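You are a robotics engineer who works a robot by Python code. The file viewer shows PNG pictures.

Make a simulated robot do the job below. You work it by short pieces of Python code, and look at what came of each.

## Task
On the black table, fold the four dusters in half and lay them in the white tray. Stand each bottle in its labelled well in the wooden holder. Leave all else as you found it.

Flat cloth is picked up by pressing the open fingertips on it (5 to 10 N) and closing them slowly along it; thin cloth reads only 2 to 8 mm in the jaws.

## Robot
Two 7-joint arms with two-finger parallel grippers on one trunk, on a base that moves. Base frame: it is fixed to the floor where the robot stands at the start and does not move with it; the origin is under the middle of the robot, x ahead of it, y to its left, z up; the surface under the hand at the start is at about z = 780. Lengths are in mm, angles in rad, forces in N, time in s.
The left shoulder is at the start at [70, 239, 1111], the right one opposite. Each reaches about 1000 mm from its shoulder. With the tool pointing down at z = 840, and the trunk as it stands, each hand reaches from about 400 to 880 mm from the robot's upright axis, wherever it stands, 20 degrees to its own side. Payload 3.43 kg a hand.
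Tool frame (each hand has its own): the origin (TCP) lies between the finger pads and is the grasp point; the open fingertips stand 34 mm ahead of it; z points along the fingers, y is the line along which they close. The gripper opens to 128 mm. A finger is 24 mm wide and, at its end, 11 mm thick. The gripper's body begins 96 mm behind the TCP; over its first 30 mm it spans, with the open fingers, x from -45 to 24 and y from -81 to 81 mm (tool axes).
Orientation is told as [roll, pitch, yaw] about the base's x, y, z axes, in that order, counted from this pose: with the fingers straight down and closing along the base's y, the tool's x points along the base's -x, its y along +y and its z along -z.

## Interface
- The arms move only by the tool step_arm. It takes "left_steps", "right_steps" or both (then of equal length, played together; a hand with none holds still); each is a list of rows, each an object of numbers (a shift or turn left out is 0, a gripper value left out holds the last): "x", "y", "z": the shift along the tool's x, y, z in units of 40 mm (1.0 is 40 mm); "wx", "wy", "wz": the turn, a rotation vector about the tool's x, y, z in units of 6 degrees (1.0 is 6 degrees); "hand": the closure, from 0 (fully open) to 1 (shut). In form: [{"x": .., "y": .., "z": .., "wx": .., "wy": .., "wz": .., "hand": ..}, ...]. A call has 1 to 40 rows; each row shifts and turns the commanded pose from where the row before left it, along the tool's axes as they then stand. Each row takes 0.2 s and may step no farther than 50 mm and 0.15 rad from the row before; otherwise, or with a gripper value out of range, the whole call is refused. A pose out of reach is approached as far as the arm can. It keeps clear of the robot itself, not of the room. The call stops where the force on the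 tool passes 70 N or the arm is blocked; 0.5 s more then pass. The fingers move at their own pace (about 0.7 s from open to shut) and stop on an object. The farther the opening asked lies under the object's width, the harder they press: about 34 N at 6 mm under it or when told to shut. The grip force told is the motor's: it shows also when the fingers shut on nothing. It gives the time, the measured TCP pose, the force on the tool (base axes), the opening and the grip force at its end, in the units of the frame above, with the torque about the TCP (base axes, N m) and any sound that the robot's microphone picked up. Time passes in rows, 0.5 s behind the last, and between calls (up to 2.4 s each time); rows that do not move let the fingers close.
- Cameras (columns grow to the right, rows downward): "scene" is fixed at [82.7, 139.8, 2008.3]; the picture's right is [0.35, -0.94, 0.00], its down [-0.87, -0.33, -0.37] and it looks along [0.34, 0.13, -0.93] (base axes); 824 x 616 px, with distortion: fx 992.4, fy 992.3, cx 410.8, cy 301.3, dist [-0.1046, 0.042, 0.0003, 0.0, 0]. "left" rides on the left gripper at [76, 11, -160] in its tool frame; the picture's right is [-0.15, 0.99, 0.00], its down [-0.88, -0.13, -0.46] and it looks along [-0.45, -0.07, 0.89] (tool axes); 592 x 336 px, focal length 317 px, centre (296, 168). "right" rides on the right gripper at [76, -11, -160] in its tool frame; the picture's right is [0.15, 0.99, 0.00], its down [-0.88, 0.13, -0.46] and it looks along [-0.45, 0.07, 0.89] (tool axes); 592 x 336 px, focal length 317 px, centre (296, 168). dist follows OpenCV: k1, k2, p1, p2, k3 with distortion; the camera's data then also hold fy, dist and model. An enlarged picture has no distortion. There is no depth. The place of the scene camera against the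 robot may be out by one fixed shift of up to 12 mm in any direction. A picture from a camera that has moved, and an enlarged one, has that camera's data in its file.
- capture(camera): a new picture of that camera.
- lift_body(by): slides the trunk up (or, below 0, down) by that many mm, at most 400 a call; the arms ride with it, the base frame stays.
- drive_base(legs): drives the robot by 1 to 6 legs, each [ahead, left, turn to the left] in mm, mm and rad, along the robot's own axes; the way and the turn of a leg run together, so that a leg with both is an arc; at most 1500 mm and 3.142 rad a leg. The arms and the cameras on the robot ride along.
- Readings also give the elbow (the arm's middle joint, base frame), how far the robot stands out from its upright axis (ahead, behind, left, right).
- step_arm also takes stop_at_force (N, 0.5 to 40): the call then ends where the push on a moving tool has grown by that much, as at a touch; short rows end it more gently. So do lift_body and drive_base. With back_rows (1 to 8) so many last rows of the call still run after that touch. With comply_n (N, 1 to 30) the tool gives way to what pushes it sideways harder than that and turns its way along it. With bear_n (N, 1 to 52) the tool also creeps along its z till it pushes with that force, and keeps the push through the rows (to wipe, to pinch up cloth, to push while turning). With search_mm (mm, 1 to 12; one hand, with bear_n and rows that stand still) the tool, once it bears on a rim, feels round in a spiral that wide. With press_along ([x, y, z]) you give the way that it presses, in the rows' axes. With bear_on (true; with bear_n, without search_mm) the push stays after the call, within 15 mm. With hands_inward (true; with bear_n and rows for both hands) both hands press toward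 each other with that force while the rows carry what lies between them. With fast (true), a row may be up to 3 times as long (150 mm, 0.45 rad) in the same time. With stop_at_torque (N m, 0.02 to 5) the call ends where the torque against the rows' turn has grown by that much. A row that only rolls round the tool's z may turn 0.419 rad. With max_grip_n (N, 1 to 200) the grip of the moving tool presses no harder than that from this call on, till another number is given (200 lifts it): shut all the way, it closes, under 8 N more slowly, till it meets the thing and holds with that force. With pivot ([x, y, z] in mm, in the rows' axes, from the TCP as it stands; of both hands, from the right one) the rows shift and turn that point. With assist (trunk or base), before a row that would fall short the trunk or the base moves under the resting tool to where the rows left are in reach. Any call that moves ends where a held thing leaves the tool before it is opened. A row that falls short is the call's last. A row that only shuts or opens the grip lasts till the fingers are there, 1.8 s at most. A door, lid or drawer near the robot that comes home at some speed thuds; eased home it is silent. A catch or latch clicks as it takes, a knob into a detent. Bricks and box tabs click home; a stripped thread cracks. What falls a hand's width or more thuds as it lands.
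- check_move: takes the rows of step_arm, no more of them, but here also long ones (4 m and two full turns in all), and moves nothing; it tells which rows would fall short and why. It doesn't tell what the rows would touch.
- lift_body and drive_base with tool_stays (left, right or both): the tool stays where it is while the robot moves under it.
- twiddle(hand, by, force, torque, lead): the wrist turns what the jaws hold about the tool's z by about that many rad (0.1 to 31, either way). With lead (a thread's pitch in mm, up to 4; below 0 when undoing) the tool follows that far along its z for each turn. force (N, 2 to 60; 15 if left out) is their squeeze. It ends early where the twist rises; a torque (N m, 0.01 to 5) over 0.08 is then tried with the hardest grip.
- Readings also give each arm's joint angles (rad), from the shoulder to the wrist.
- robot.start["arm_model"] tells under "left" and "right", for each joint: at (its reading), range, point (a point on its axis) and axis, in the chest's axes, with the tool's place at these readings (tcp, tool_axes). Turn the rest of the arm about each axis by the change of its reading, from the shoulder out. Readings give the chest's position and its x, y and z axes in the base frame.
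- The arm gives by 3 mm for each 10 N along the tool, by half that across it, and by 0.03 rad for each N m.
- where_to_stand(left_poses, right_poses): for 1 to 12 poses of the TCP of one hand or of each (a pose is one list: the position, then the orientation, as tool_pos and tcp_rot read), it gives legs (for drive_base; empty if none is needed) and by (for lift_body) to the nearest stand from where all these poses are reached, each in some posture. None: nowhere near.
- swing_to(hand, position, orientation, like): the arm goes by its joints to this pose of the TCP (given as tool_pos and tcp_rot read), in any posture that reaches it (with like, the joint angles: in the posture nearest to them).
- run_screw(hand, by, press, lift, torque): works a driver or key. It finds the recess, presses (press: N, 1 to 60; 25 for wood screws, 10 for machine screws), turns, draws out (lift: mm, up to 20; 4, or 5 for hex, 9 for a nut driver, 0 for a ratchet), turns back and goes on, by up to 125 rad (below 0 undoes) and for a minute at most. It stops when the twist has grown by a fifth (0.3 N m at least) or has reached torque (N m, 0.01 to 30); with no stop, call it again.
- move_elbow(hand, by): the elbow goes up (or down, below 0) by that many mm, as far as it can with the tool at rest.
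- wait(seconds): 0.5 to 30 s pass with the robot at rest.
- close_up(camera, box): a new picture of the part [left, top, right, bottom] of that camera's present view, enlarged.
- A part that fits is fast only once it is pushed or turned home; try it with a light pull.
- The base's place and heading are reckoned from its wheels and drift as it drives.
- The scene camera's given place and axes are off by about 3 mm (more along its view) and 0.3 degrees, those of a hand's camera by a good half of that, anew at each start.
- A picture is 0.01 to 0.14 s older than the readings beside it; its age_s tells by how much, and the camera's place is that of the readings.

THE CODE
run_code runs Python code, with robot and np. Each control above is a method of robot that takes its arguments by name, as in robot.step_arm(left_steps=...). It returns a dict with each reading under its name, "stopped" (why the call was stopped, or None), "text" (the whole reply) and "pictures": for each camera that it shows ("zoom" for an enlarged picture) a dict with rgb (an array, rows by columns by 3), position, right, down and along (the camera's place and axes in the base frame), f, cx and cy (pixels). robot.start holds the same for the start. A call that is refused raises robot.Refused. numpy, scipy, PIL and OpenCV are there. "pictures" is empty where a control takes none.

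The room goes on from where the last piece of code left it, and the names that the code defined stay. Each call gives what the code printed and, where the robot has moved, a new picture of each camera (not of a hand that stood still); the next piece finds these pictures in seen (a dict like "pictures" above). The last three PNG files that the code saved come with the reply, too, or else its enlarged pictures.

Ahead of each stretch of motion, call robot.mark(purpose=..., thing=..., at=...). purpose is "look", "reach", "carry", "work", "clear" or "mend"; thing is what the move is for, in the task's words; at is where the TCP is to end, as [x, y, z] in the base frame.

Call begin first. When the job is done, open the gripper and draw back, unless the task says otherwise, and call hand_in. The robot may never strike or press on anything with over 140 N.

Request:
begin()

```text
The code runs in /workdir/runs/start0.
t: 0.0
left_tool_pos: [481.7, 495.0, 1031.4]
left_tcp_rot: [-0.003, 0.0, 0.002]
left_contact_force: [0.0, 0.0, 0.0]
left_torque: [0.0, 0.0, 0.0]
left_gripper_width: 128.0
left_grasp_force: 0.1
left_joint angles: [2.419, 1.288, -2.155, 1.895, 1.85, -1.724, 0.565]
left_elbow: [180.0, 643.0, 1209.0]
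right_tool_pos: [627.3, 59.2, 1011.5]
right_tcp_rot: [0.0, 0.002, 0.0]
right_contact_force: [0.0, 0.0, 0.0]
right_torque: [0.0, 0.0, 0.0]
right_gripper_width: 128.0
right_grasp_force: 0.0
right_joint angles: [1.777, 0.101, -1.506, 1.342, -1.391, 1.698, -1.883]
right_elbow: [490.0, -250.0, 1201.0]
trunk travel left (down, up): [-591.0, 349.0]
robot x, y, heading: [1.9, -0.9, -0.001]
stands out: [680.0, 300.0, 720.0, 320.0]
chest position: [4.3, 2.4, 1110.9]
chest axes: [[1.0, 0.0, -0.0039], [0.0, 1.0, -0.0021], [0.0039, 0.0021, 1.0]]
at 0 s; pictures: scene, right, left
```

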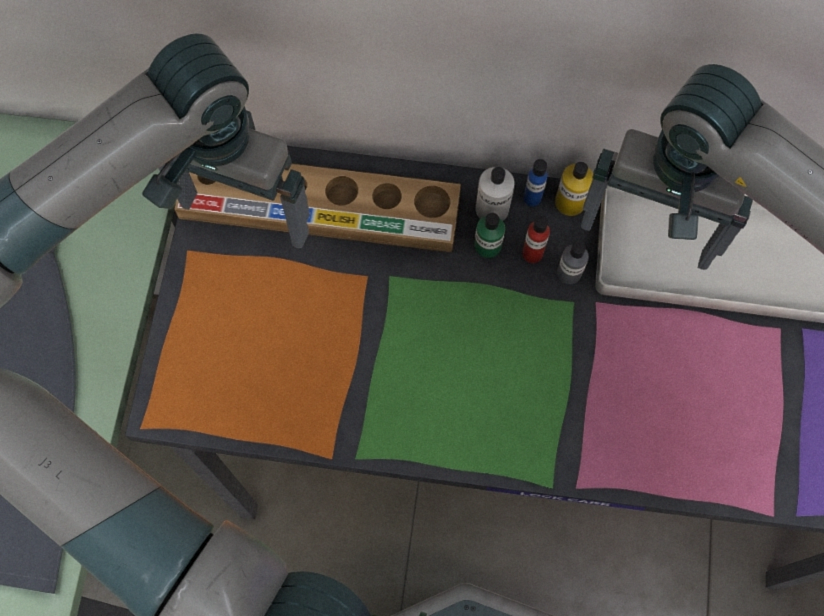

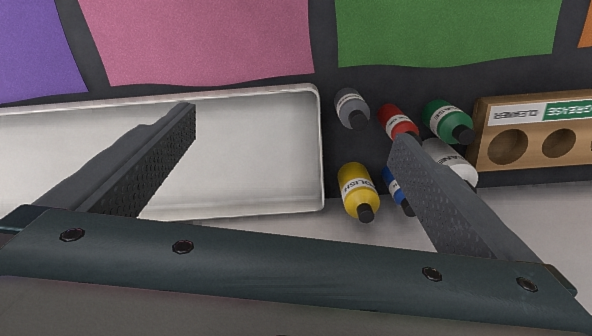

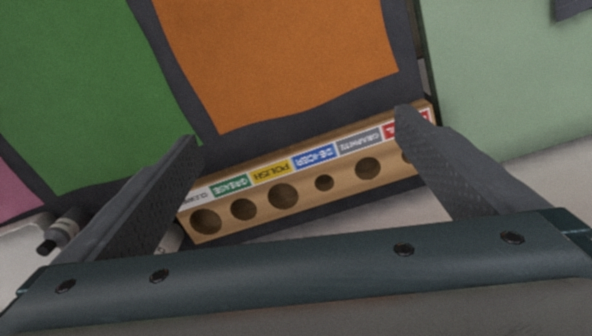

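```python
import time
print(robot.start.keys())
for k,v in robot.start.items():
    if k not in('pictures','text'): print(k, v)
for k,p in robot.start['pictures'].items():
    print(k,{a:(b if a!='rgb' else b.shape) for a,b in p.items()})
r=robot.close_up(camera='scene', box=[440,130,640,300])
print({a:(b if a!='rgb' else b.shape) for a,b in r['pictures']['zoom'].items()})
z1=r['pictures']['zoom']
r=robot.close_up(camera='scene', box=[160,130,480,280])
z2=r['pictures']['zoom']
print(r['text'])
```

```text
dict_keys(['stopped', 'text', 't', 'left_tool_pos', 'left_tcp_rot', 'left_contact_force', 'left_torque', 'left_gripper_width', 'left_grasp_force', 'left_joint angles', 'left_elbow', 'right_tool_pos', 'right_tcp_rot', 'right_contact_force', 'right_torque', 'right_gripper_width', 'right_grasp_force', 'right_joint angles', 'right_elbow', 'trunk travel left (down, up)', 'robot x, y, heading', 'stands out', 'chest position', 'chest axes', 'pictures', 'arm_model'])
stopped None
t 0.0
left_tool_pos [481.7, 495.0, 1031.4]
left_tcp_rot [-0.003, 0.0, 0.002]
left_contact_force [0.0, 0.0, 0.0]
left_torque [0.0, 0.0, 0.0]
left_gripper_width 128.0
left_grasp_force 0.1
left_joint angles [2.419, 1.288, -2.155, 1.895, 1.85, -1.724, 0.565]
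left_elbow [180.0, 643.0, 1209.0]
right_tool_pos [627.3, 59.2, 1011.5]
right_tcp_rot [0.0, 0.002, 0.0]
right_contact_force [0.0, 0.0, 0.0]
right_torque [0.0, 0.0, 0.0]
right_gripper_width 128.0
right_grasp_force 0.0
right_joint angles [1.777, 0.101, -1.506, 1.342, -1.391, 1.698, -1.883]
right_elbow [490.0, -250.0, 1201.0]
trunk travel left (down, up) [-591.0, 349.0]
robot x, y, heading [1.9, -0.9, -0.001]
stands out [680.0, 300.0, 720.0, 320.0]
chest position [4.3, 2.4, 1110.9]
chest axes [[1.0, 0.0, -0.0039], [0.0, 1.0, -0.0021], [0.0039, 0.0021, 1.0]]
arm_model {'left': {'at': [2.41903, 1.28735, -2.15478, 1.89455, 1.85075, -1.72421, 0.56479], 'range': [[-1.15192, 2.96706], [-0.40143, 2.56563], [-2.56563, 2.56563], [0.03491, 2.51327], [-2.86234, 2.86234], [-2.00713, 2.00713], [-3.00197, 3.00197]], 'point': [[65.7, 160.9, 1.0], [65.7, 237.1, 1.1], [89.4, 360.4, 28.4], [175.4, 640.6, 100.0], [280.8, 611.1, 126.2], [471.8, 490.4, 162.6], [472.3, 490.5, 107.6]], 'axis': [[0.0, -1.0, -0.0021], [-0.7526, -0.0014, 0.6584], [-0.1841, -0.9596, -0.2125], [0.2794, 0.1562, -0.9474], [-0.8348, 0.527, -0.1593], [-0.5331, -0.846, -0.0051], [-0.0082, -0.0009, 1.0]], 'slides': [False, False, False, False, False, False, False], 'tcp': [473.8, 490.6, -73.3], 'tool_axes': [[-1.0, -0.0025, -0.0082], [-0.0025, 1.0, 0.0008], [0.0082, 0.0009, -1.0]]}, 'right': {'at': [1.77727, 0.1014, -1.5057, 1.34181, -1.3912, 1.69733, -1.88286], 'range': [[-1.15192, 2.96706], [-0.40143, 2.56563], [-2.56563, 2.56563], [0.03491, 2.51327], [-2.86234, 2.86234], [-2.00713, 2.00713], [-3.00197, 3.00197]], 'point': [[65.7, -165.6, 0.3], [65.7, -241.8, 0.1], [190.8, -254.9, 26.8], [485.3, -253.0, 91.8], [548.3, -161.9, 111.9], [617.9, 54.1, 142.0], [618.3, 54.3, 87.0]], 'axis': [[0.0, -1.0, -0.0021], [0.2087, 0.0021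, -0.978], [0.9729, -0.1017, 0.2074], [-0.2147, -0.0667, 0.9744], [0.3039, 0.9436, 0.1316], [-0.9516, 0.3072, -0.0053], [0.0067, 0.0035, -1.0]], 'slides': [False, False, False, False, False, False, False], 'tcp': [619.5, 54.9, -93.9], 'tool_axes': [[-1.0, 0.0002, -0.0067], [0.0002, 1.0, 0.0035], [0.0067, 0.0035, -1.0]]}}
scene {'position': array([  82.7,  139.8, 2008.3]), 'right': array([ 0.3505, -0.9365,  0.    ]), 'down': array([-0.8708, -0.3259, -0.368 ]), 'along': array([ 0.3447,  0.129 , -0.9298]), 'f': 992.4, 'cx': 410.8, 'cy': 301.3, 'fy': 992.3, 'dist': array([-0.1046,  0.042 ,  0.0003,  0.    ,  0.    ]), 'model': 'radial', 'age_s': 0.11, 'rgb': (616, 824, 3)}
right {'position': array([ 552.6,   47.6, 1172.4]), 'right': array([-1.455e-01,  9.893e-01, -3.000e-04]), 'down': array([0.8812, 0.1297, 0.4546]), 'along': array([ 0.4498,  0.0658, -0.8906]), 'f': 316.7, 'cx': 296.0, 'cy': 168.0, 'age_s': 0.102, 'rgb': (336, 592, 3)}
left {'position': array([ 405.3,  506.1, 1191.7]), 'right': array([ 0.1448,  0.9895, -0.0031]), 'down': array([ 0.8804, -0.1274,  0.4567]), 'along': array([ 0.4515, -0.0689, -0.8896]), 'f': 316.7, 'cx': 296.0, 'cy': 168.0, 'age_s': 0.129, 'rgb': (336, 592, 3)}
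{'position': array([  82.7,  139.8, 2008.3]), 'right': array([ 0.3505, -0.9365,  0.    ]), 'down': array([-0.8708, -0.3259, -0.368 ]), 'along': array([ 0.3447,  0.129 , -0.9298]), 'f': 3547.2, 'cx': -53.5, 'cy': 617.7, 'age_s': 0.11, 'rgb': (613, 824, 3)}
2.55 times; it has an f, cx and cy of its own
at 0 s; pictures: 002_zoom.png, 003_zoom.png
```

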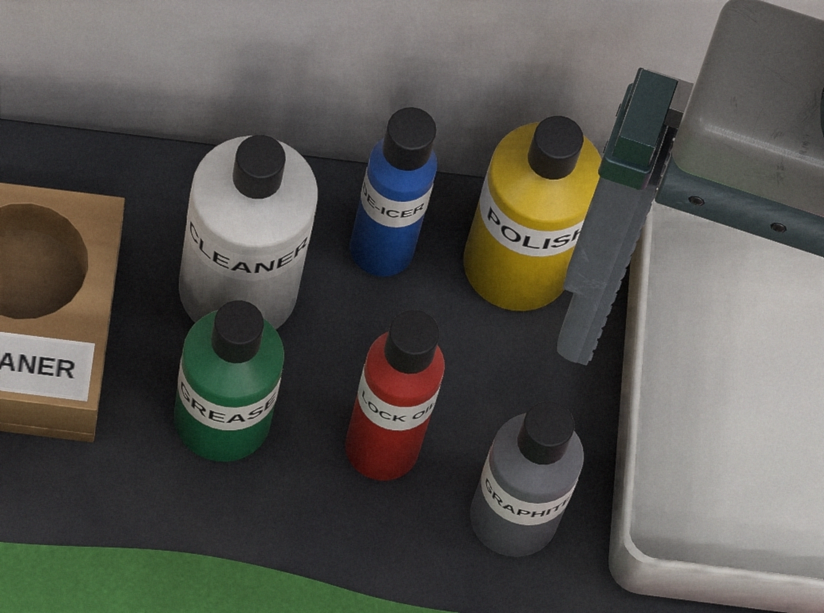

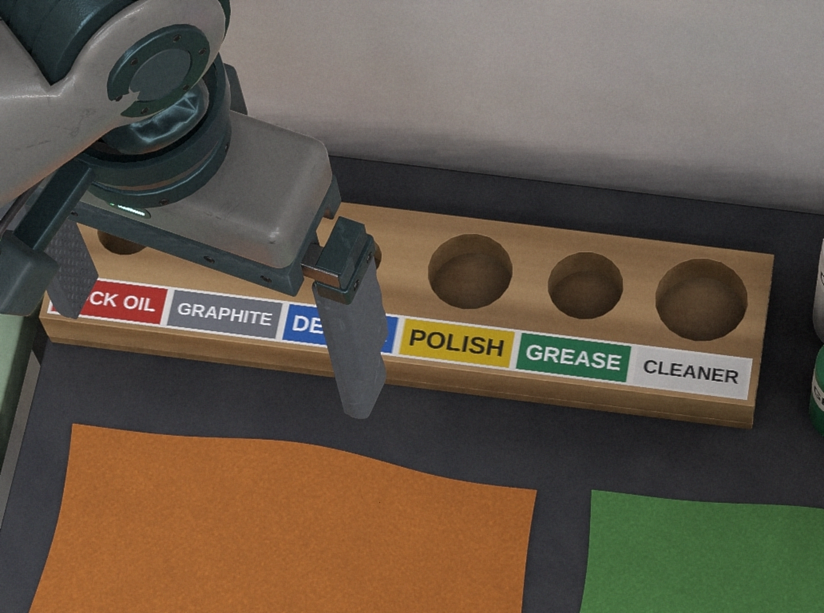

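```python
import cv2
from PIL import Image, ImageDraw
from scipy.spatial.transform import Rotation as Rot
np.set_printoptions(precision=1, suppress=True, linewidth=150)
def proj(p,P):
    P=np.asarray(P,float); d=P-p['position']
    x=d@p['right']; y=d@p['down']; z=d@p['along']
    x=x/z;y=y/z
    if 'dist' in p and p['dist'] is not None:
        k1,k2,p1,p2,k3=p['dist']; r2=x*x+y*y; s=1+k1*r2+k2*r2**2+k3*r2**3
        x,y=x*s+2*p1*x*y+p2*(r2+2*x*x), y*s+p1*(r2+2*y*y)+2*p2*x*y
    return np.stack([p['f']*x+p['cx'], p.get('fy',p['f'])*y+p['cy']],-1)
def ray(p,uv):
    u,v=uv
    x=(u-p['cx'])/p['f']; y=(v-p['cy'])/p.get('fy',p['f'])
    if 'dist' in p and p['dist'] is not None:
        K=np.array([[p['f'],0,p['cx']],[0,p.get('fy',p['f']),p['cy']],[0,0,1]])
        x,y=cv2.undistortPoints(np.array([[[u,v]]],float),K,np.array(p['dist'],float))[0,0]
    d=x*p['right']+y*p['down']+p['along']
    return d/np.linalg.norm(d)
def onz(p,uv,z):
    d=ray(p,uv); return p['position']+d*(z-p['position'][2])/d[2]
def tri(*obs):
    A=np.zeros((3,3));b=np.zeros(3)
    for p,uv in obs:
        d=ray(p,uv);M=np.eye(3)-np.outer(d,d);A+=M;b+=M@p['position']
    X=np.linalg.solve(A,b)
    return X,[np.linalg.norm((np.eye(3)-np.outer(ray(p,uv),ray(p,uv)))@(X-p['position'])) for p,uv in obs]
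def top(p,z,xr,yr,s=1.0,grid=100):
    xs=np.arange(xr[1],xr[0],-1/s); ys=np.arange(yr[1],yr[0],-1/s)
    X,Y=np.meshgrid(xs,ys,indexing='ij')
    P=np.stack([X,Y,np.full_like(X,z)],-1)
    uv=proj(p,P).astype(np.float32)
    im=cv2.remap(p['rgb'],uv[...,0],uv[...,1],cv2.INTER_CUBIC)
    im=Image.fromarray(im); d=ImageDraw.Draw(im)
    if grid:
      for x in range(int(np.ceil(xr[0]/grid))*grid,int(xr[1]),grid):
        d.line([(0,(xr[1]-x)*s),(im.width,(xr[1]-x)*s)],fill=(0,255,255)); d.text((2,(xr[1]-x)*s),str(x),fill=(255,255,0))
      for y in range(int(np.ceil(yr[0]/grid))*grid,int(yr[1]),grid):
        d.line([((yr[1]-y)*s,0),((yr[1]-y)*s,im.height)],fill=(0,255,255)); d.text(((yr[1]-y)*s+2,2),str(y),fill=(255,255,0))
    return im
S0=robot.start['pictures']
top(S0['scene'],780,(0,950),(-550,900),0.9).save('top.png')
top(S0['right'],780,(300,900),(-500,500),1.0).save('topr.png')
top(S0['left'],780,(200,900),(0,900),1.0).save('topl.png')
```

```text
at 0 s; pictures: top.png, topr.png, topl.png
```

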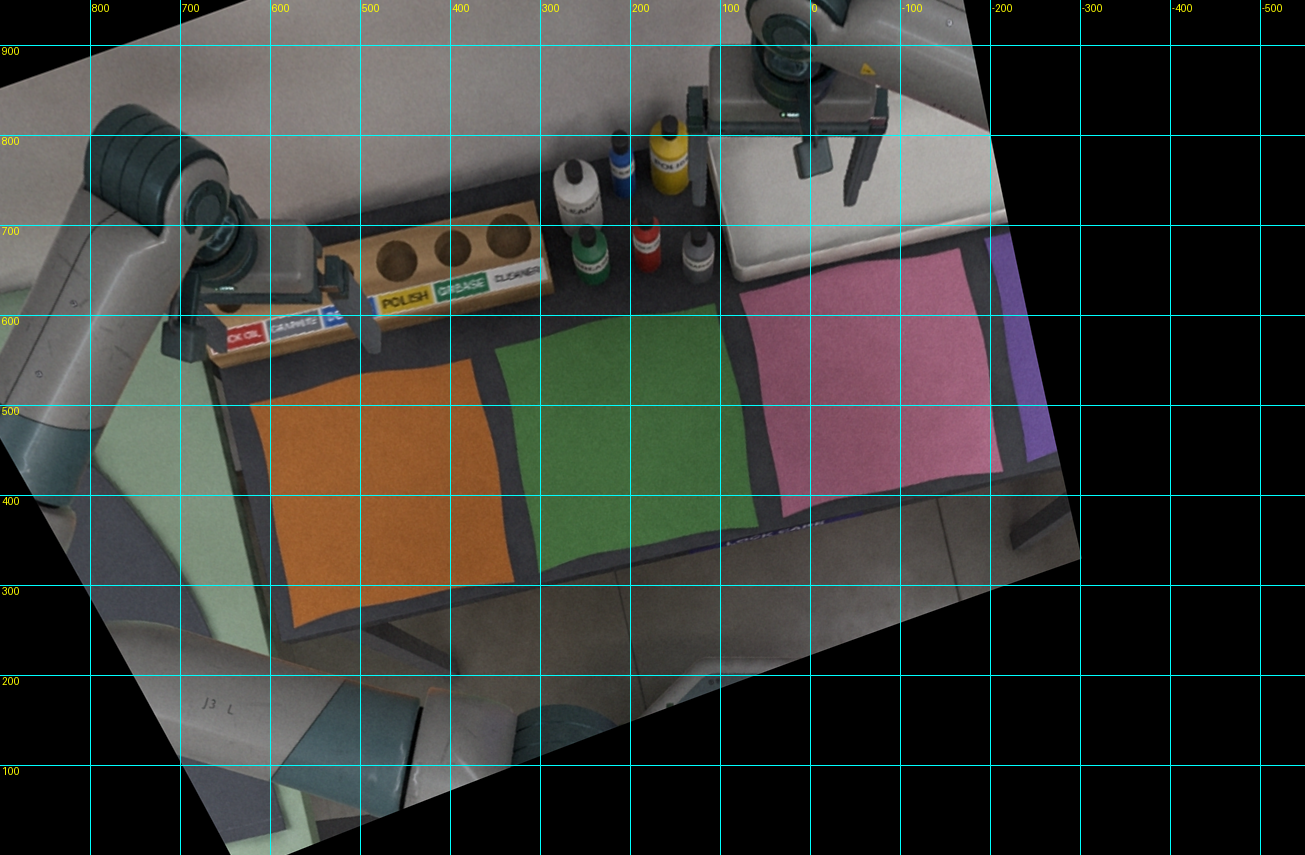

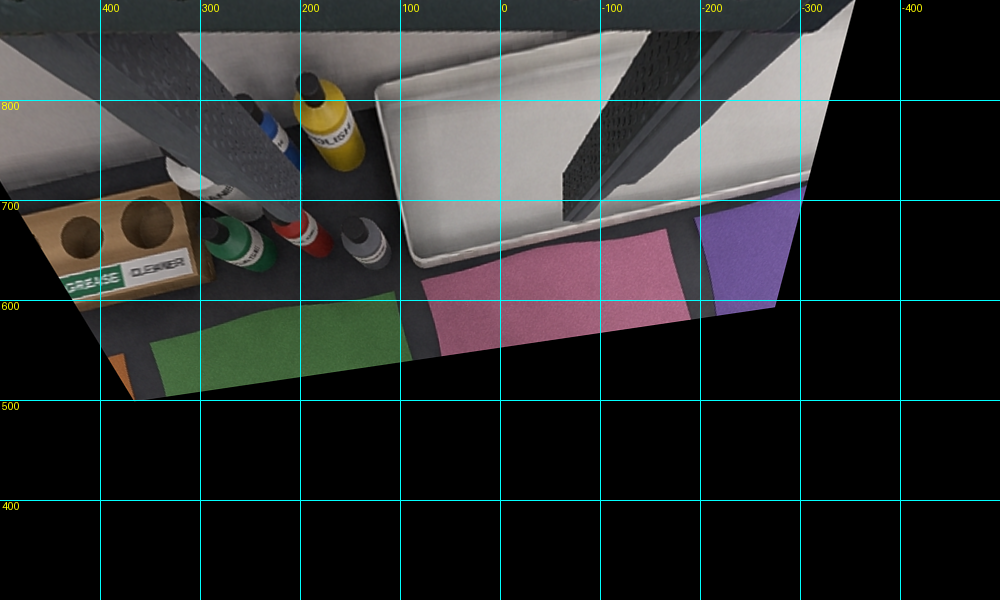

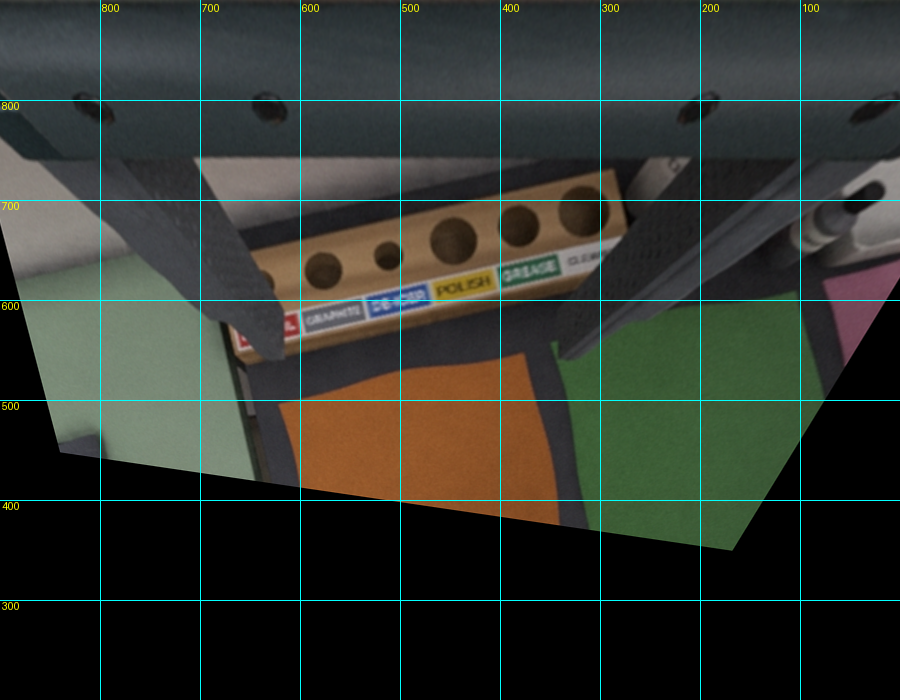

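```python
def cu(cam,box):
    return robot.close_up(camera=cam, box=list(box))['pictures']['zoom']
zr1=cu('right',[260,50,400,230])
zr2=cu('right',[0,40,220,230])
zs1=cu('scene',[570,270,824,530])
for n,z in (('a',zr1),('b',zr2),('c',zs1)):
    Image.fromarray(z['rgb']).save(n+'.png'); print(z['rgb'].shape,z['f'])
```

```text
(336, 592, 3) 591.3
(336, 592, 3) 560.1
(613, 824, 3) 2289.6
at 0 s; pictures: a.png, b.png, c.png
```

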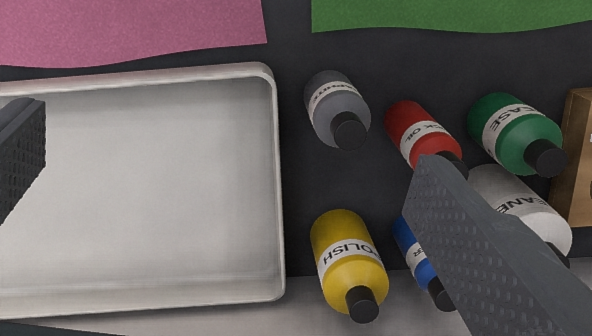

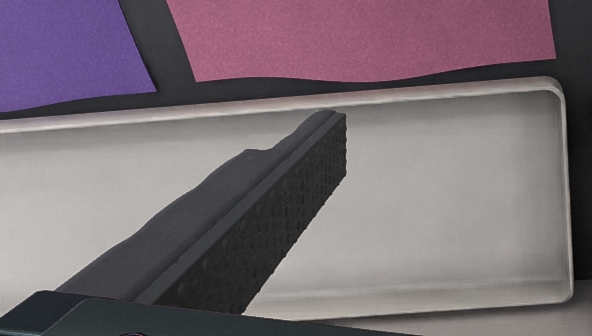

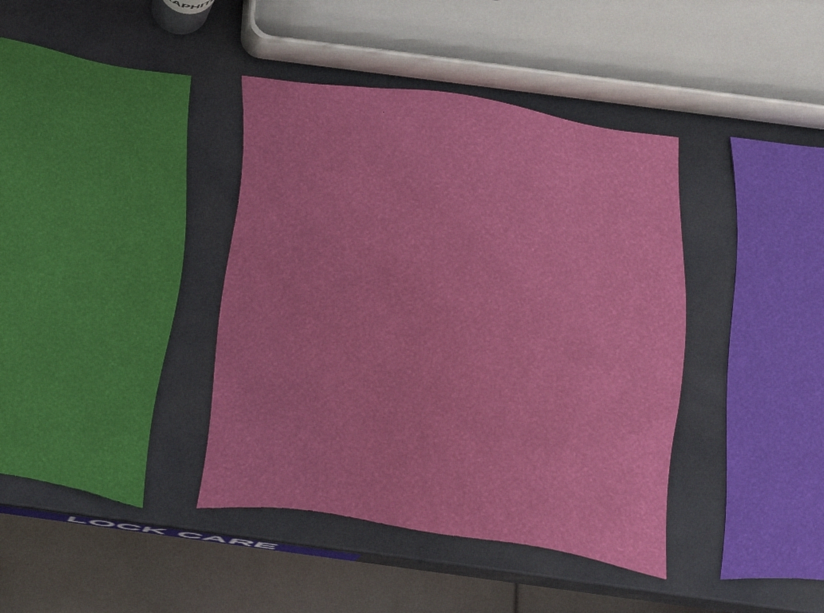

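```python
def cmask(rgb,name):
    hsv=cv2.cvtColor(cv2.GaussianBlur(rgb,(3,3),0),cv2.COLOR_RGB2HSV).astype(int);h,s,v=hsv[...,0],hsv[...,1],hsv[...,2]
    rng={'orange':(7,17),'green':(45,68),'pink':(160,178),'purple':(122,140)}[name]
    smin={'orange':140,'green':70,'pink':60,'purple':80}[name]
    m=((h>=rng[0])&(h<=rng[1])&(s>smin)&(v>60)).astype(np.uint8)
    m=cv2.morphologyEx(m,cv2.MORPH_OPEN,np.ones((3,3),np.uint8))
    n,l,st,_=cv2.connectedComponentsWithStats(m)
    if n<2: return m
    return (l==1+np.argmax(st[1:,4])).astype(np.uint8)
a=np.radians(12.6); D=np.array([np.cos(a),np.sin(a),0]); Lf=np.array([-np.sin(a),np.cos(a),0]); Z=np.array([0,0,1.])
def zoomat(cam,base,P,w):
    u,v=proj(base,P); H,W=base['rgb'].shape[:2]; h=w*H/W
    l=np.clip(u-w/2,0,W-w); t=np.clip(v-h/2,0,H-h)
    return cu(cam,[int(l),int(t),int(l+w),int(t+h)])
def corner(z,name,P,dirn):
    m=cmask(z['rgb'],name); vs,us=np.nonzero(m)
    c=proj(z,P); dd=proj(z,P+dirn)-c; dd/=np.linalg.norm(dd)
    sc=us*dd[0]+vs*dd[1]; k=np.argsort(sc)[-3:]
    return np.array([us[k].mean(),vs[k].mean()])
C={('orange','FL'):(500,622),('orange','FR'):(550,377),('green','FL'):(561,350),('green','FR'):(611,106),('pink','FL'):(622,78),('pink','FR'):(673,-167),('purple','FL'):(684,-194)}
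cams={('orange','FL'):['left'],('orange','FR'):['left','right'],('green','FL'):['left','right'],('green','FR'):['left','right'],('pink','FL'):['left','right'],('pink','FR'):['right'],('purple','FL'):['right']}
OBS={}
for k,xy in C.items():
    P=np.array([*xy,780.]); dirn=D+(Lf if k[1][1]=='L' else -Lf)
    o={}
    for cam in ['scene']+cams[k]:
        z=zoomat(cam,S0[cam],P,140 if cam=='scene' else 100)
        o[cam]=(z,corner(z,k[0],P,dirn))
    OBS[k]=o
    print(k,{c:onz(*o[c],780)[:2] for c in o})
    if len(o)==3: print('   LR',tri(o['left'],o['right']))
    for c in cams[k]: print('   S'+c,tri(o['scene'],o[c]))
Image.fromarray(z['rgb']).save('a.png')
```

```text
('orange', 'FL') {'scene': array([500.9, 622.5]), 'left': array([496.4, 622. ])}
   Sleft (array([492.4, 614.7, 802.3]), [np.float64(1.3879495999605393), np.float64(1.387949599960569)])
('orange', 'FR') {'scene': array([551.6, 377.8]), 'left': array([547.6, 377.4]), 'right': array([546.9, 377.6])}
   LR (array([547.2, 377.5, 780.3]), [np.float64(0.2895202772076901), np.float64(0.28952027720767926)])
   Sleft (array([549. , 377.6, 781.5]), [np.float64(1.8358820792779609), np.float64(1.835882079277923)])
   Sright (array([548.4, 376.1, 783.6]), [np.float64(1.8775218649179104), np.float64(1.8775218649177845)])
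('green', 'FL') {'scene': array([562., 350.]), 'left': array([558.4, 349.9]), 'right': array([557.6, 351. ])}
   LR (array([557.8, 350.3, 781. ]), [np.float64(0.21699701422143225), np.float64(0.21699701422136883)])
   Sleft (array([560. , 349.9, 780.6]), [np.float64(1.6845478241189027), np.float64(1.6845478241190215)])
   Sright (array([558.7, 348.4, 784.9]), [np.float64(1.4908139665499103), np.float64(1.4908139665496578)])
('green', 'FR') {'scene': array([612.9, 105.9]), 'left': array([609.4, 105.6]), 'right': array([609.5, 107.3])}
   LR (array([609. , 107. , 781.4]), [np.float64(0.2821102727265639), np.float64(0.28211027272625777)])
   Sleft (array([610.8, 105.8, 780.8]), [np.float64(1.5970211686235787), np.float64(1.5970211686234483)])
   Sright (array([608.1, 105.9, 790.6]), [np.float64(0.2977292603020422), np.float64(0.2977292603020025)])
('pink', 'FL') {'scene': array([623.6,  78.4]), 'left': array([620.5,  77.4]), 'right': array([620.2,  79.7])}
   LR (array([619.6,  79.5, 782. ]), [np.float64(0.21391230334823982), np.float64(0.2139123033482086)])
   Sleft (array([621.4,  78.3, 781.4]), [np.float64(1.4704021907867288), np.float64(1.4704021907864235)])
   Sright (array([618.1,  78.8, 792.2]), [np.float64(0.14021586079300627), np.float64(0.14021586079310802)])
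('pink', 'FR') {'scene': array([ 674.3, -165.8]), 'right': array([ 672.3, -164.8])}
   Sright (array([ 672.9, -165. ,  780.9]), [np.float64(0.966197025166262), np.float64(0.966197025166376)])
('purple', 'FL') {'scene': array([ 684.9, -193.4]), 'right': array([ 683. , -193.1])}
   Sright (array([ 683.1, -192.5,  781.8]), [np.float64(0.8035633275762776), np.float64(0.8035633275761211)])
at 0 s; pictures: a.png
```

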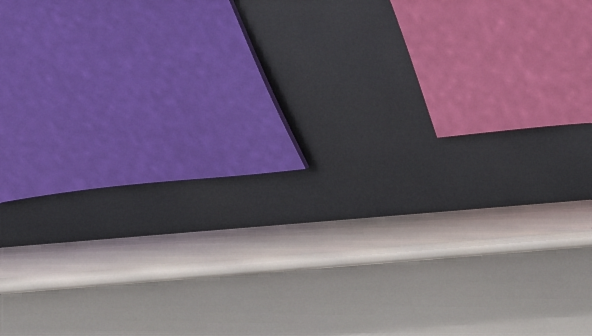

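```python
SH=np.array([-3.0,0.3,0])
def fix(p):
    p=dict(p); p['position']=p['position']+SH; return p
def cus(box): return fix(cu('scene',box))
SC=fix(S0['scene'])
def T(d,l,z): return D*d+Lf*l+Z*z
def iT(P): P=np.asarray(P,float); return np.stack([P@D,P@Lf,P@Z],-1)
def ttop(p,z,dr,lr,s=1.0,grid=50,raw=False):
    xs=np.arange(dr[1],dr[0],-1/s); ys=np.arange(lr[1],lr[0],-1/s)
    X,Y=np.meshgrid(xs,ys,indexing='ij')
    P=X[...,None]*D+Y[...,None]*Lf+Z*z
    uv=proj(p,P).astype(np.float32)
    im=cv2.remap(p['rgb'],uv[...,0],uv[...,1],cv2.INTER_CUBIC)
    if raw: return im,X,Y
    im=Image.fromarray(im); d=ImageDraw.Draw(im)
    if grid:
      for x in range(int(np.ceil(dr[0]/grid))*grid,int(dr[1]),grid):
        d.line([(0,(dr[1]-x)*s),(12,(dr[1]-x)*s)],fill=(0,255,255)); d.text((14,(dr[1]-x)*s-5),str(x),fill=(255,255,0))
        for y in range(int(np.ceil(lr[0]/grid))*grid,int(lr[1]),grid):
            u,v=(lr[1]-y)*s,(dr[1]-x)*s
            d.line([(u-3,v),(u+3,v)],fill=(0,255,255));d.line([(u,v-3),(u,v+3)],fill=(0,255,255))
      for y in range(int(np.ceil(lr[0]/grid))*grid,int(lr[1]),grid):
        d.text(((lr[1]-y)*s-8,2),str(y),fill=(255,255,0))
    return im
ttop(SC,781,(320,850),(-420,560),1.4).save('a.png')
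DU={}
for n in ['orange','green','pink','purple']:
    im,X,Y=ttop(SC,781.5,(320,700),(-420,560),2,raw=True)
    m=cmask(im,n)>0; x=X[m];y=Y[m]
    cs=[(x[k],y[k]) for k in [np.argmax(x+y),np.argmax(x-y),np.argmax(-x-y),np.argmax(-x+y)]]
    print(n,'centre',x.mean().round(1),y.mean().round(1),'area',m.sum()/4,np.array(cs).tolist())
    mid=abs(x-x.mean())<3; print('   mid l',y[mid].min(),y[mid].max())
    for l0 in (y.max()-35,y.min()+35):
        k=abs(y-l0)<3; print('   at l',l0,x[k].min(),x[k].max(),(x[k].min()+x[k].max())/2)
zs=cus([580,170,720,320]); Image.fromarray(zs['rgb']).save('b.png')
zr=cu('right',[250,70,350,126]); Image.fromarray(zr['rgb']).save('c.png')
```

```text
orange centre 497.5 374.2 area 61783.0 [[620.0, 497.5], [616.5, 251.5], [368.0, 256.0], [371.0, 503.0]]
   mid l 246.0 499.0
   at l 468.5 375.0 621.0 498.0
   at l 280.5 369.0 617.0 493.0
green centre 498.2 96.1 area 62277.5 [[621.0, 218.5], [618.0, -27.5], [366.5, -21.0], [370.0, 225.0]]
   mid l -33.0 221.5
   at l 191.0 375.0 622.5 498.75
   at l 1.5 369.0 617.5 493.25
pink centre 498.5 -182.1 area 63312.0 [[622.0, -58.0], [620.0, -306.0], [369.0, -301.5], [371.0, -50.5]]
   mid l -311.5 -56.0
   at l -85.5 374.0 623.0 498.5
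   at l -277.5 368.5 619.5 494.0
purple centre 493.4 -349.6 area 7665.0 [[624.0, -339.0], [624.0, -365.5], [376.0, -364.0], [372.0, -329.5]]
   mid l -364.5 -333.5
   at l -364.0 375.5 624.0 499.75
   at l -331.0 371.0 495.5 433.25
at 0 s; pictures: a.png, b.png, c.png
```

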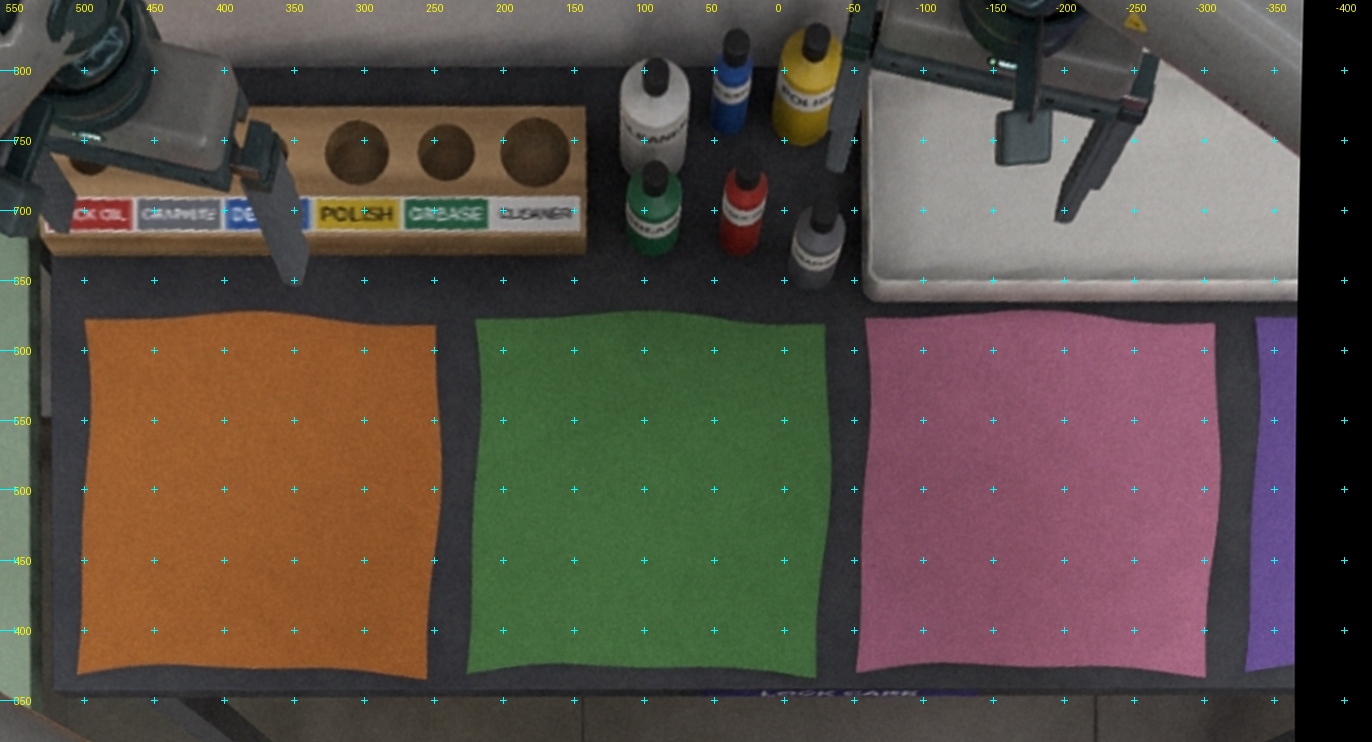

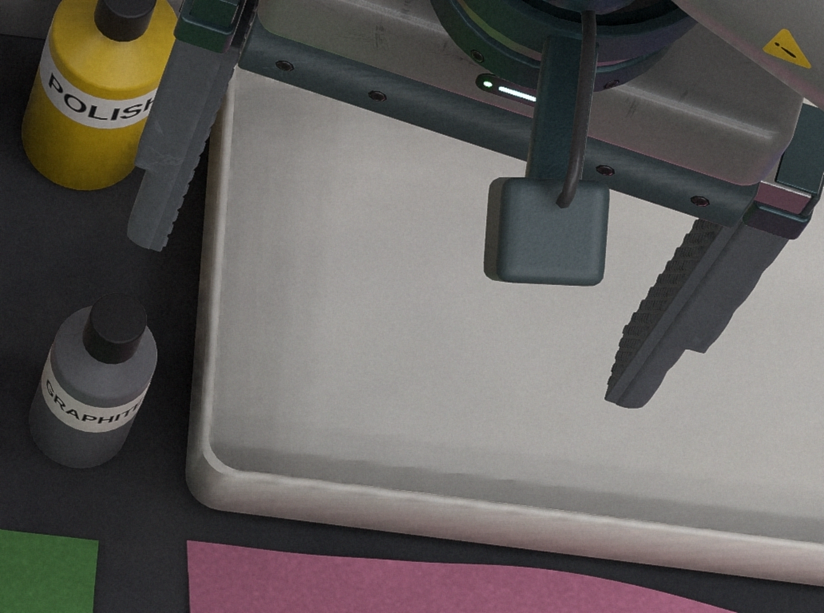

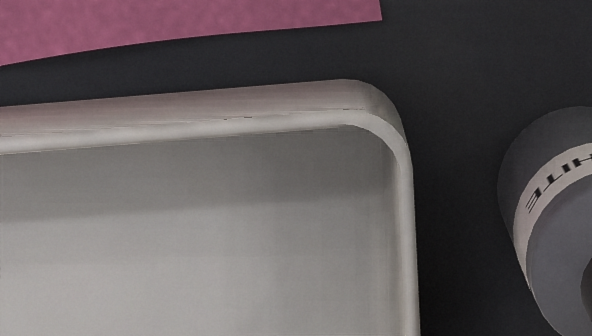

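```python
X,e=tri((zs,(216,461)),(zr,(383,134))); print(iT(X),e)
for zz in (795,800,805,810):
    print(zz,'near inner',iT(onz(zs,(400,494),zz)),iT(onz(zr,(150,141),zz)),'left inner',iT(onz(zs,(218,300),zz)),iT(onz(zr,(404,280),zz)))
zq=cu('right',[240,170,340,226]); Image.fromarray(zq['rgb']).save('a.png')
ttop(S0['right'],803,(560,860),(-520,60),2).save('b.png')
AM=robot.start['arm_model']
CH0=np.array(robot.start['chest position']); CA0=np.array(robot.start['chest axes']).T
R0=np.diag([-1.,1,-1])
def rpy2R(r): return Rot.from_euler('xyz',r).as_matrix()@R0
def R2rpy(R): return Rot.from_matrix(R@R0).as_euler('xyz')
def fk(h,q,ch=None,ca=None,full=False):
    ch=CH0 if ch is None else ch; ca=CA0 if ca is None else ca
    m=AM[h]; R=np.eye(3); t=np.zeros(3); pts=[];axs=[]
    for i in range(7):
        p=np.array(m['point'][i]); ax=np.array(m['axis'][i]); ax=ax/np.linalg.norm(ax)
        pts.append(ch+ca@(R@p+t)); axs.append(ca@R@ax)
        Ri=Rot.from_rotvec(ax*(q[i]-m['at'][i])).as_matrix()
        t=R@(p-Ri@p)+t; R=R@Ri
    P=ch+ca@(R@np.array(m['tcp'])+t); RR=ca@R@np.array(m['tool_axes']).T
    return (P,RR,np.array(pts),np.array(axs)) if full else (P,RR)
for h in ('left','right'):
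    P,RR=fk(h,robot.start[h+'_joint angles']); print(P,R2rpy(RR)*57.3)
def ori(yaw,tilt=0):
    # yaw in degrees against the table's axes; tilt: fingers lean toward the wall
    return Rot.from_rotvec(-Lf*np.radians(tilt)).as_matrix()@Rot.from_rotvec(Z*(a+np.radians(yaw))).as_matrix()@R0
def pose6(P,R): return [float(x) for x in P]+[float(x) for x in R2rpy(R)]
cl={'orange':374.5,'green':96.5,'pink':-181.5,'purple':-459.5}
for n,l in cl.items():
    for ry in (90,-90):
        r=robot.where_to_stand(left_poses=[pose6(T(496,l+100,815),ori(-90)),pose6(T(496,l+100,960),ori(-90))],right_poses=[pose6(T(496,l-100,815),ori(ry)),pose6(T(496,l-100,960),ori(ry))])
        print(n,ry,r['text'])
for l in (-195,-460):
    r=robot.where_to_stand(left_poses=[pose6(T(750,l+100,940),ori(-90,35)),pose6(T(660,l+100,825),ori(-90,35))],right_poses=[pose6(T(750,l-100,940),ori(90,35)),pose6(T(660,l-100,825),ori(90,35))])
    print(l,r['text'])
```

```text
[636.5 -60.1 817. ] [np.float64(0.6038603644485038), np.float64(0.603860364448575)]
795 near inner [ 642.3 -124.1  795. ] [ 640.2 -105.7  795. ] left inner [704.  -60.5 795. ] [673.1 -55.8 795. ]
800 near inner [ 640.1 -123.1  800. ] [ 639.  -105.3  800. ] left inner [701.5 -59.8 800. ] [671.5 -56.  800. ]
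805 near inner [ 637.9 -122.1  805. ] [ 637.8 -104.8  805. ] left inner [699.1 -59.1 805. ] [669.8 -56.3 805. ]
810 near inner [ 635.7 -121.1  810. ] [ 636.6 -104.4  810. ] left inner [696.6 -58.3 810. ] [668.2 -56.5 810. ]
[ 477.7  493.  1034.5] [-0.1 -0.3  0.2]
[ 623.2   57.1 1014.2] [ 0.  -0.1  0. ]
orange 90 legs: [[0.0, 150.0, 0.0]]
by: 0.0
orange -90 legs: [[0.0, 150.0, 0.0]]
by: 0.0
green 90 legs: []
by: 0.0
green -90 legs: []
by: 0.0
pink 90 legs: []
by: 100.0
pink -90 legs: []
by: 100.0
purple 90 legs: [[75.0, -75.0, 0.0]]
by: 100.0
purple -90 legs: [[75.0, -75.0, 0.0]]
by: 100.0
-195 legs: []
by: 100.0
-460 legs: [[150.0, -75.0, 0.0]]
by: 0.0
at 0 s; pictures: scene, a.png, b.png
```

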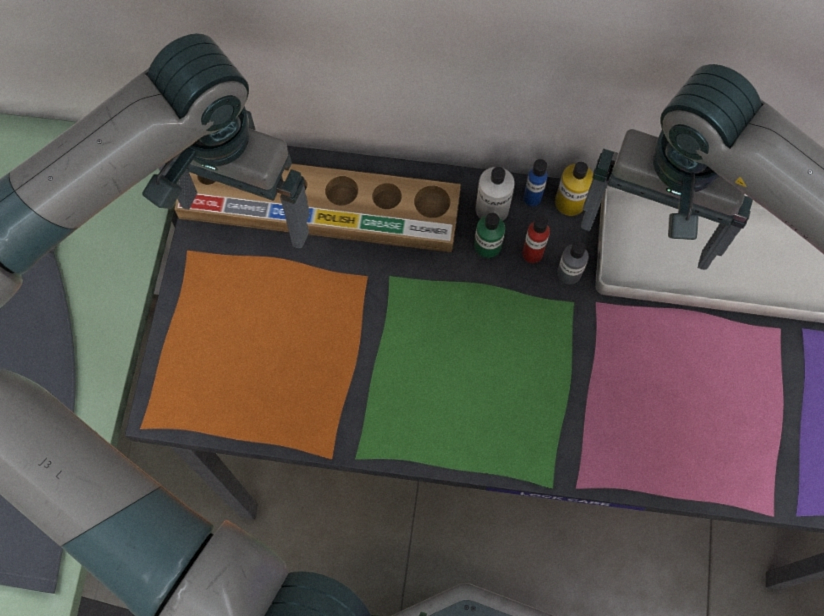

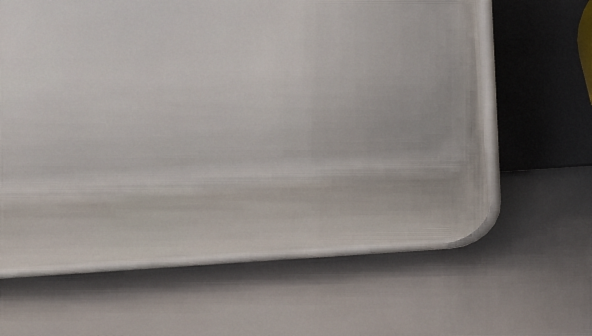

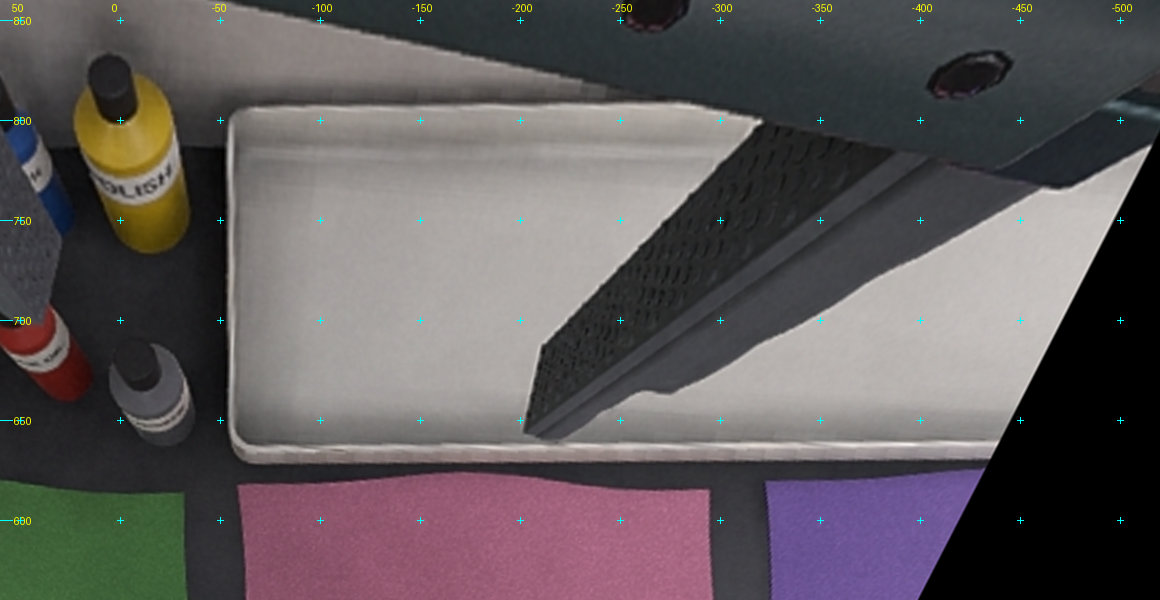

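```python
for zz in (805,810,815): print(zz,iT(onz(zs,(400,503),zz))[0],iT(onz(zr,(150,125),zz))[0],iT(onz(zq,(250,262),zz))[0])
print('base',iT(onz(zs,(400,529),780))[0],iT(onz(zr,(150,95),780))[0])
ST=dict(robot.start)
OFF=np.zeros(3)   # told = Rz(OFF[2]) @ world + OFF[:2]
def W2B(P,R=None):
    Q=Rot.from_rotvec(Z*OFF[2]).as_matrix(); p=Q@P+np.array([OFF[0],OFF[1],0])
    return p if R is None else (p,Q@R)
def B2W(P,R=None):
    Q=Rot.from_rotvec(Z*OFF[2]).as_matrix(); p=Q.T@(np.asarray(P,float)-np.array([OFF[0],OFF[1],0]))
    return p if R is None else (p,Q.T@R)
def camW(p):
    p=dict(p); Q=Rot.from_rotvec(Z*OFF[2]).as_matrix()
    p['position']=B2W(p['position'])
    for k in('right','down','along'): p[k]=Q.T@p[k]
    return p
def cur(h): return np.array(ST[h+'_tool_pos'],float),rpy2R(ST[h+'_tcp_rot'])
WID={'left':128.,'right':128.}
def state(h):
    # fingertip point (d,l,z), yaw, tilt, width
    P,R=B2W(*cur(h)); tip=iT(P+34*R[:,2]); zt=iT(R[:,2]); tilt=np.degrees(np.arctan2(zt[0],-zt[2]))
    Rr=Rot.from_rotvec(Lf*np.radians(tilt)).as_matrix()@R@R0
    yaw=np.degrees(np.arctan2(Rr[1,0],Rr[0,0])-a)
    return np.array([*tip,yaw,tilt,WID[h]])
def s2pose(s):
    R=ori(s[3],s[4]); return W2B(T(*s[:3])-34*R[:,2],R)
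def mkrows(h,ss):
    P,R=cur(h); rows=[]
    for s in ss:
        P2,R2=s2pose(s); t=R.T@(P2-P)/40; w=Rot.from_matrix(R.T@R2).as_rotvec()/np.radians(6)
        rows.append(dict(x=float(t[0]),y=float(t[1]),z=float(t[2]),wx=float(w[0]),wy=float(w[1]),wz=float(w[2]),hand=float(np.clip(1-s[5]/128,0,1))))
        P,R=P2,R2
    return rows
def plan(ways,step=42,rstep=7.5,smooth=3):
    hs=list(ways); n=len(ways[hs[0]]); out={h:[state(h)] for h in hs}
    for i in range(n):
        st=step[i] if hasattr(step,'__len__') else step
        k=1
        for h in hs:
            s0=out[h][-1]; s1=np.array(ways[h][i],float)
            k=max(k,np.linalg.norm(s2pose(s1)[0]-s2pose(s0)[0])/st,np.hypot(*(s1[3:5]-s0[3:5]))/rstep)
        k=int(np.ceil(k-1e-6))
        for h in hs:
            s0=out[h][-1]; s1=np.array(ways[h][i],float)
            out[h]+=[s0+(s1-s0)*(j+1)/k for j in range(k)]
    for h in hs:
        A=np.array(out[h])
        if smooth>1:
            B=np.vstack([[A[0]]*(smooth-1),A,[A[-1]]*(smooth-1)])
            A=np.array([B[i:i+smooth].mean(0) for i in range(len(B)-smooth+1)])
        out[h]=A[1:]
    return out
def show(r=None):
    for h in('left','right'):
        print(h,'tip',state(h),'F',ST[h+'_contact_force'],'w',ST[h+'_gripper_width'],'g',ST[h+'_grasp_force'],'q',ST[h+'_joint angles'],'elb',iT(ST[h+'_elbow']))
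    print('t',ST['t'],'stopped',ST['stopped'],'chest',ST['chest position'],'base',ST['robot x, y, heading'])
def upd(r):
    ST.update({k:v for k,v in r.items() if k!='pictures'})
    if r['stopped']: print('STOPPED',r['stopped'])
    for ln in r['text'].split('\n'):
        if any(w in ln.lower() for w in('sound','short','heard','thud')): print('  >',ln)
    return r
def run(pl,**kw):
    n=len(next(iter(pl.values())))
    for i in range(0,n,40):
        r=upd(robot.step_arm(**{h+'_steps':mkrows(h,pl[h][i:i+40]) for h in pl},**kw))
        for h in pl: WID[h]=pl[h][i:i+40][-1][5]
        if r['stopped']: break
    return r
def chk(ways):
    return robot.check_move(**{h+'_steps':mkrows(h,[np.array(s,float) for s in ways[h]]) for h in ways})['text']
def two(lst,half=102,w=None):
    return {'left':[(d,l+half,z,-90,t,ww) for d,l,z,t,ww in lst],'right':[(d,l-half,z,-90,t,ww) for d,l,z,t,ww in lst]}
print(state('left'),state('right'))
cyc=lambda l,lt:[(496,l,860,0,60),(496,l,782,0,60),(496,l,930,0,0),(560,(l+2*lt)/3,940,15,0),(700,lt,935,35,0),(770,lt,900,35,0),(680,lt,795,40,0),(600,lt,900,30,20)]
print(chk(two(cyc(96,-195))))
```

```text
805 634.7675409323666 634.7234515982312 807.5042741369996
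810 632.5801183989744 633.5660178657815 803.9954410776751
815 630.3926958655819 632.4085841333318 800.4866080183506
base 636.4290746514012 634.327409381393
[578.1 377.9 997.4 -12.5  -0.  128. ] [625.  -79.1 977.5 -12.6  -0.1 128. ]
every row is in reach
at 0 s; pictures: scene
```

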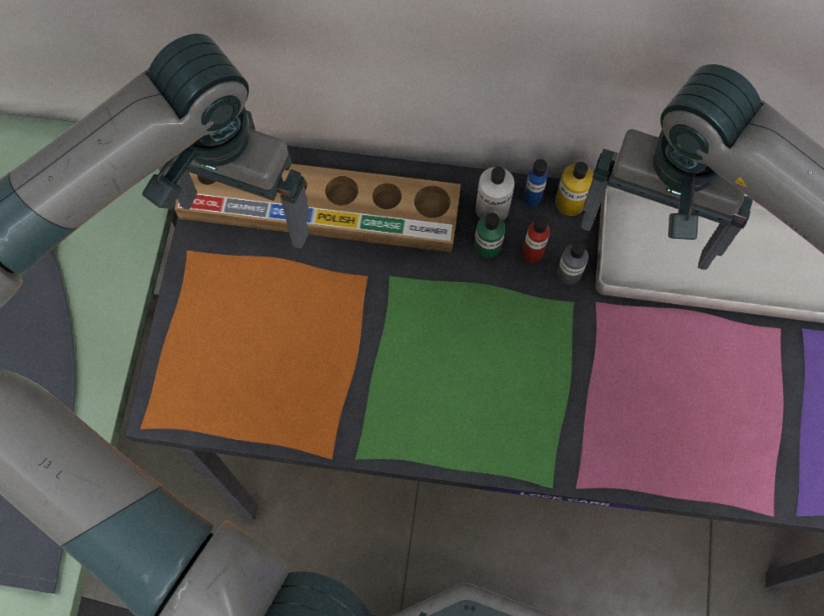

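```python
print(chk(two([(496,374,880,0,60),(496,374,782,0,60),(496,374,930,0,0)])))
pl=plan({'left':[(498,197,840,-90,0,60),(498,197,787,-90,0,60)],'right':[(494,-7,840,-90,0,60),(494,-7,787,-90,0,60)]},step=[42,25])
print(len(pl['left']))
robot.mark(purpose='reach',thing='green duster',at=[float(v) for v in s2pose(pl['left'][-1])[0]])
run(pl); show()
```

```text
right hand would fall short: row 1, 2, 3 (row 1: joint 2 at its end (1 is at the shoulder); short by 89.0 mm and 0.297 rad; no clear posture reaches the last pose from here; it does with the base 0.0 mm ahead and 100.0 to the left; it does with the tool turned by [0.506, 0.122, 0.0] rad about the base axes; with assist the robot looks for a place from which the rows are in reach)
16
left tip [497.7 196.3 788.1 -90.1   0.2  60. ] F [0.5, 0.0, 1.2] w 59.0 g 0.0 q [1.892, 1.019, -2.145, 2.316, 1.484, -1.243, -0.089] elb [ 432.2  507.9 1172. ]
right tip [492.9  -7.3 787.9 -90.1   0.   60. ] F [0.2, 0.1, -0.2] w 59.0 g 0.1 q [1.595, 0.065, -1.737, 1.798, -1.588, 1.401, -0.056] elb [ 436.7 -338.4 1116. ]
t 4.8 stopped None chest [4.3, 1.9, 1110.8] base [1.9, -0.9, -0.001]
at 5 s; pictures: scene, right, left
```

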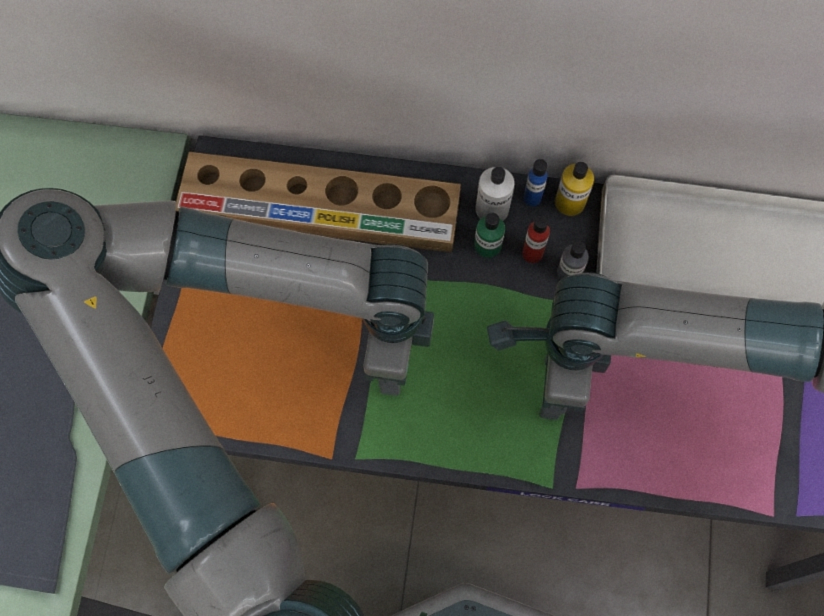

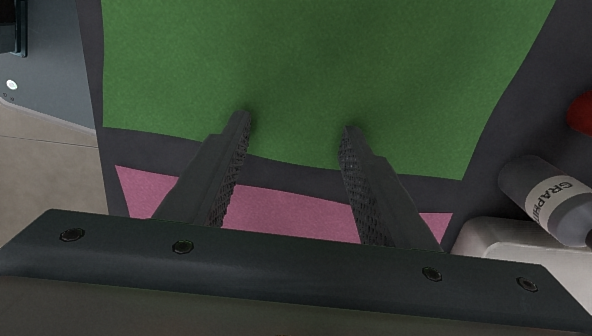

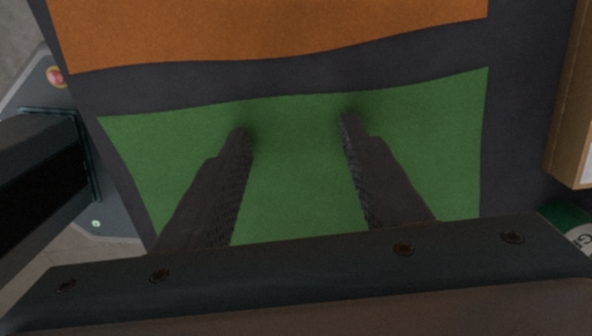

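```python
ZH1=cus([170,135,330,235]); ZH2=cus([315,155,475,255]); ZB=cus([460,150,610,290]); ZT=cus([590,160,824,320])
robot.mark(purpose='work',thing='green duster',at=[float(v) for v in s2pose((498,197,781,-90,0,0))[0]])
rows=[dict(hand=1-60/128)]*6
r=upd(robot.step_arm(left_steps=rows,right_steps=rows,bear_n=7)); show(); print(r['text'][-400:])
```

```text
left tip [496.7 196.4 782.4 -90.2   0.2  60. ] F [0.7, 0.0, 2.6] w 59.0 g 0.1 q [1.876, 1.016, -2.147, 2.314, 1.468, -1.237, -0.084] elb [ 433.   506.8 1169. ]
right tip [493.2  -7.5 781.7 -90.1   0.   60. ] F [-1.2, 0.3, 8.7] w 59.0 g 0.0 q [1.585, 0.065, -1.744, 1.792, -1.599, 1.396, -0.059] elb [ 436.7 -338.4 1112. ]
t 6.5 stopped None chest [3.5, 1.9, 1110.9] base [1.9, -0.9, -0.001]
[500.0, -235.0, 1112.0]
left joints allow a turn about the tool's z of: [2.793, -2.967]
right joints allow a turn about the tool's z of: [2.967, -2.793]
trunk travel left (down, up): [-591.0, 349.0]
robot x, y, heading: [1.9, -0.9, -0.001]
stands out: [570.0, 300.0, 670.0, 310.0]
chest position: [3.5, 1.9, 1110.9]
chest axes: [[1.0, 0.0001, -0.0031], [-0.0001, 1.0, -0.0016], [0.0031, 0.0016, 1.0]]
at 7 s; pictures: scene, right, left, 045_zoom.png, 046_zoom.png, 047_zoom.png
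```

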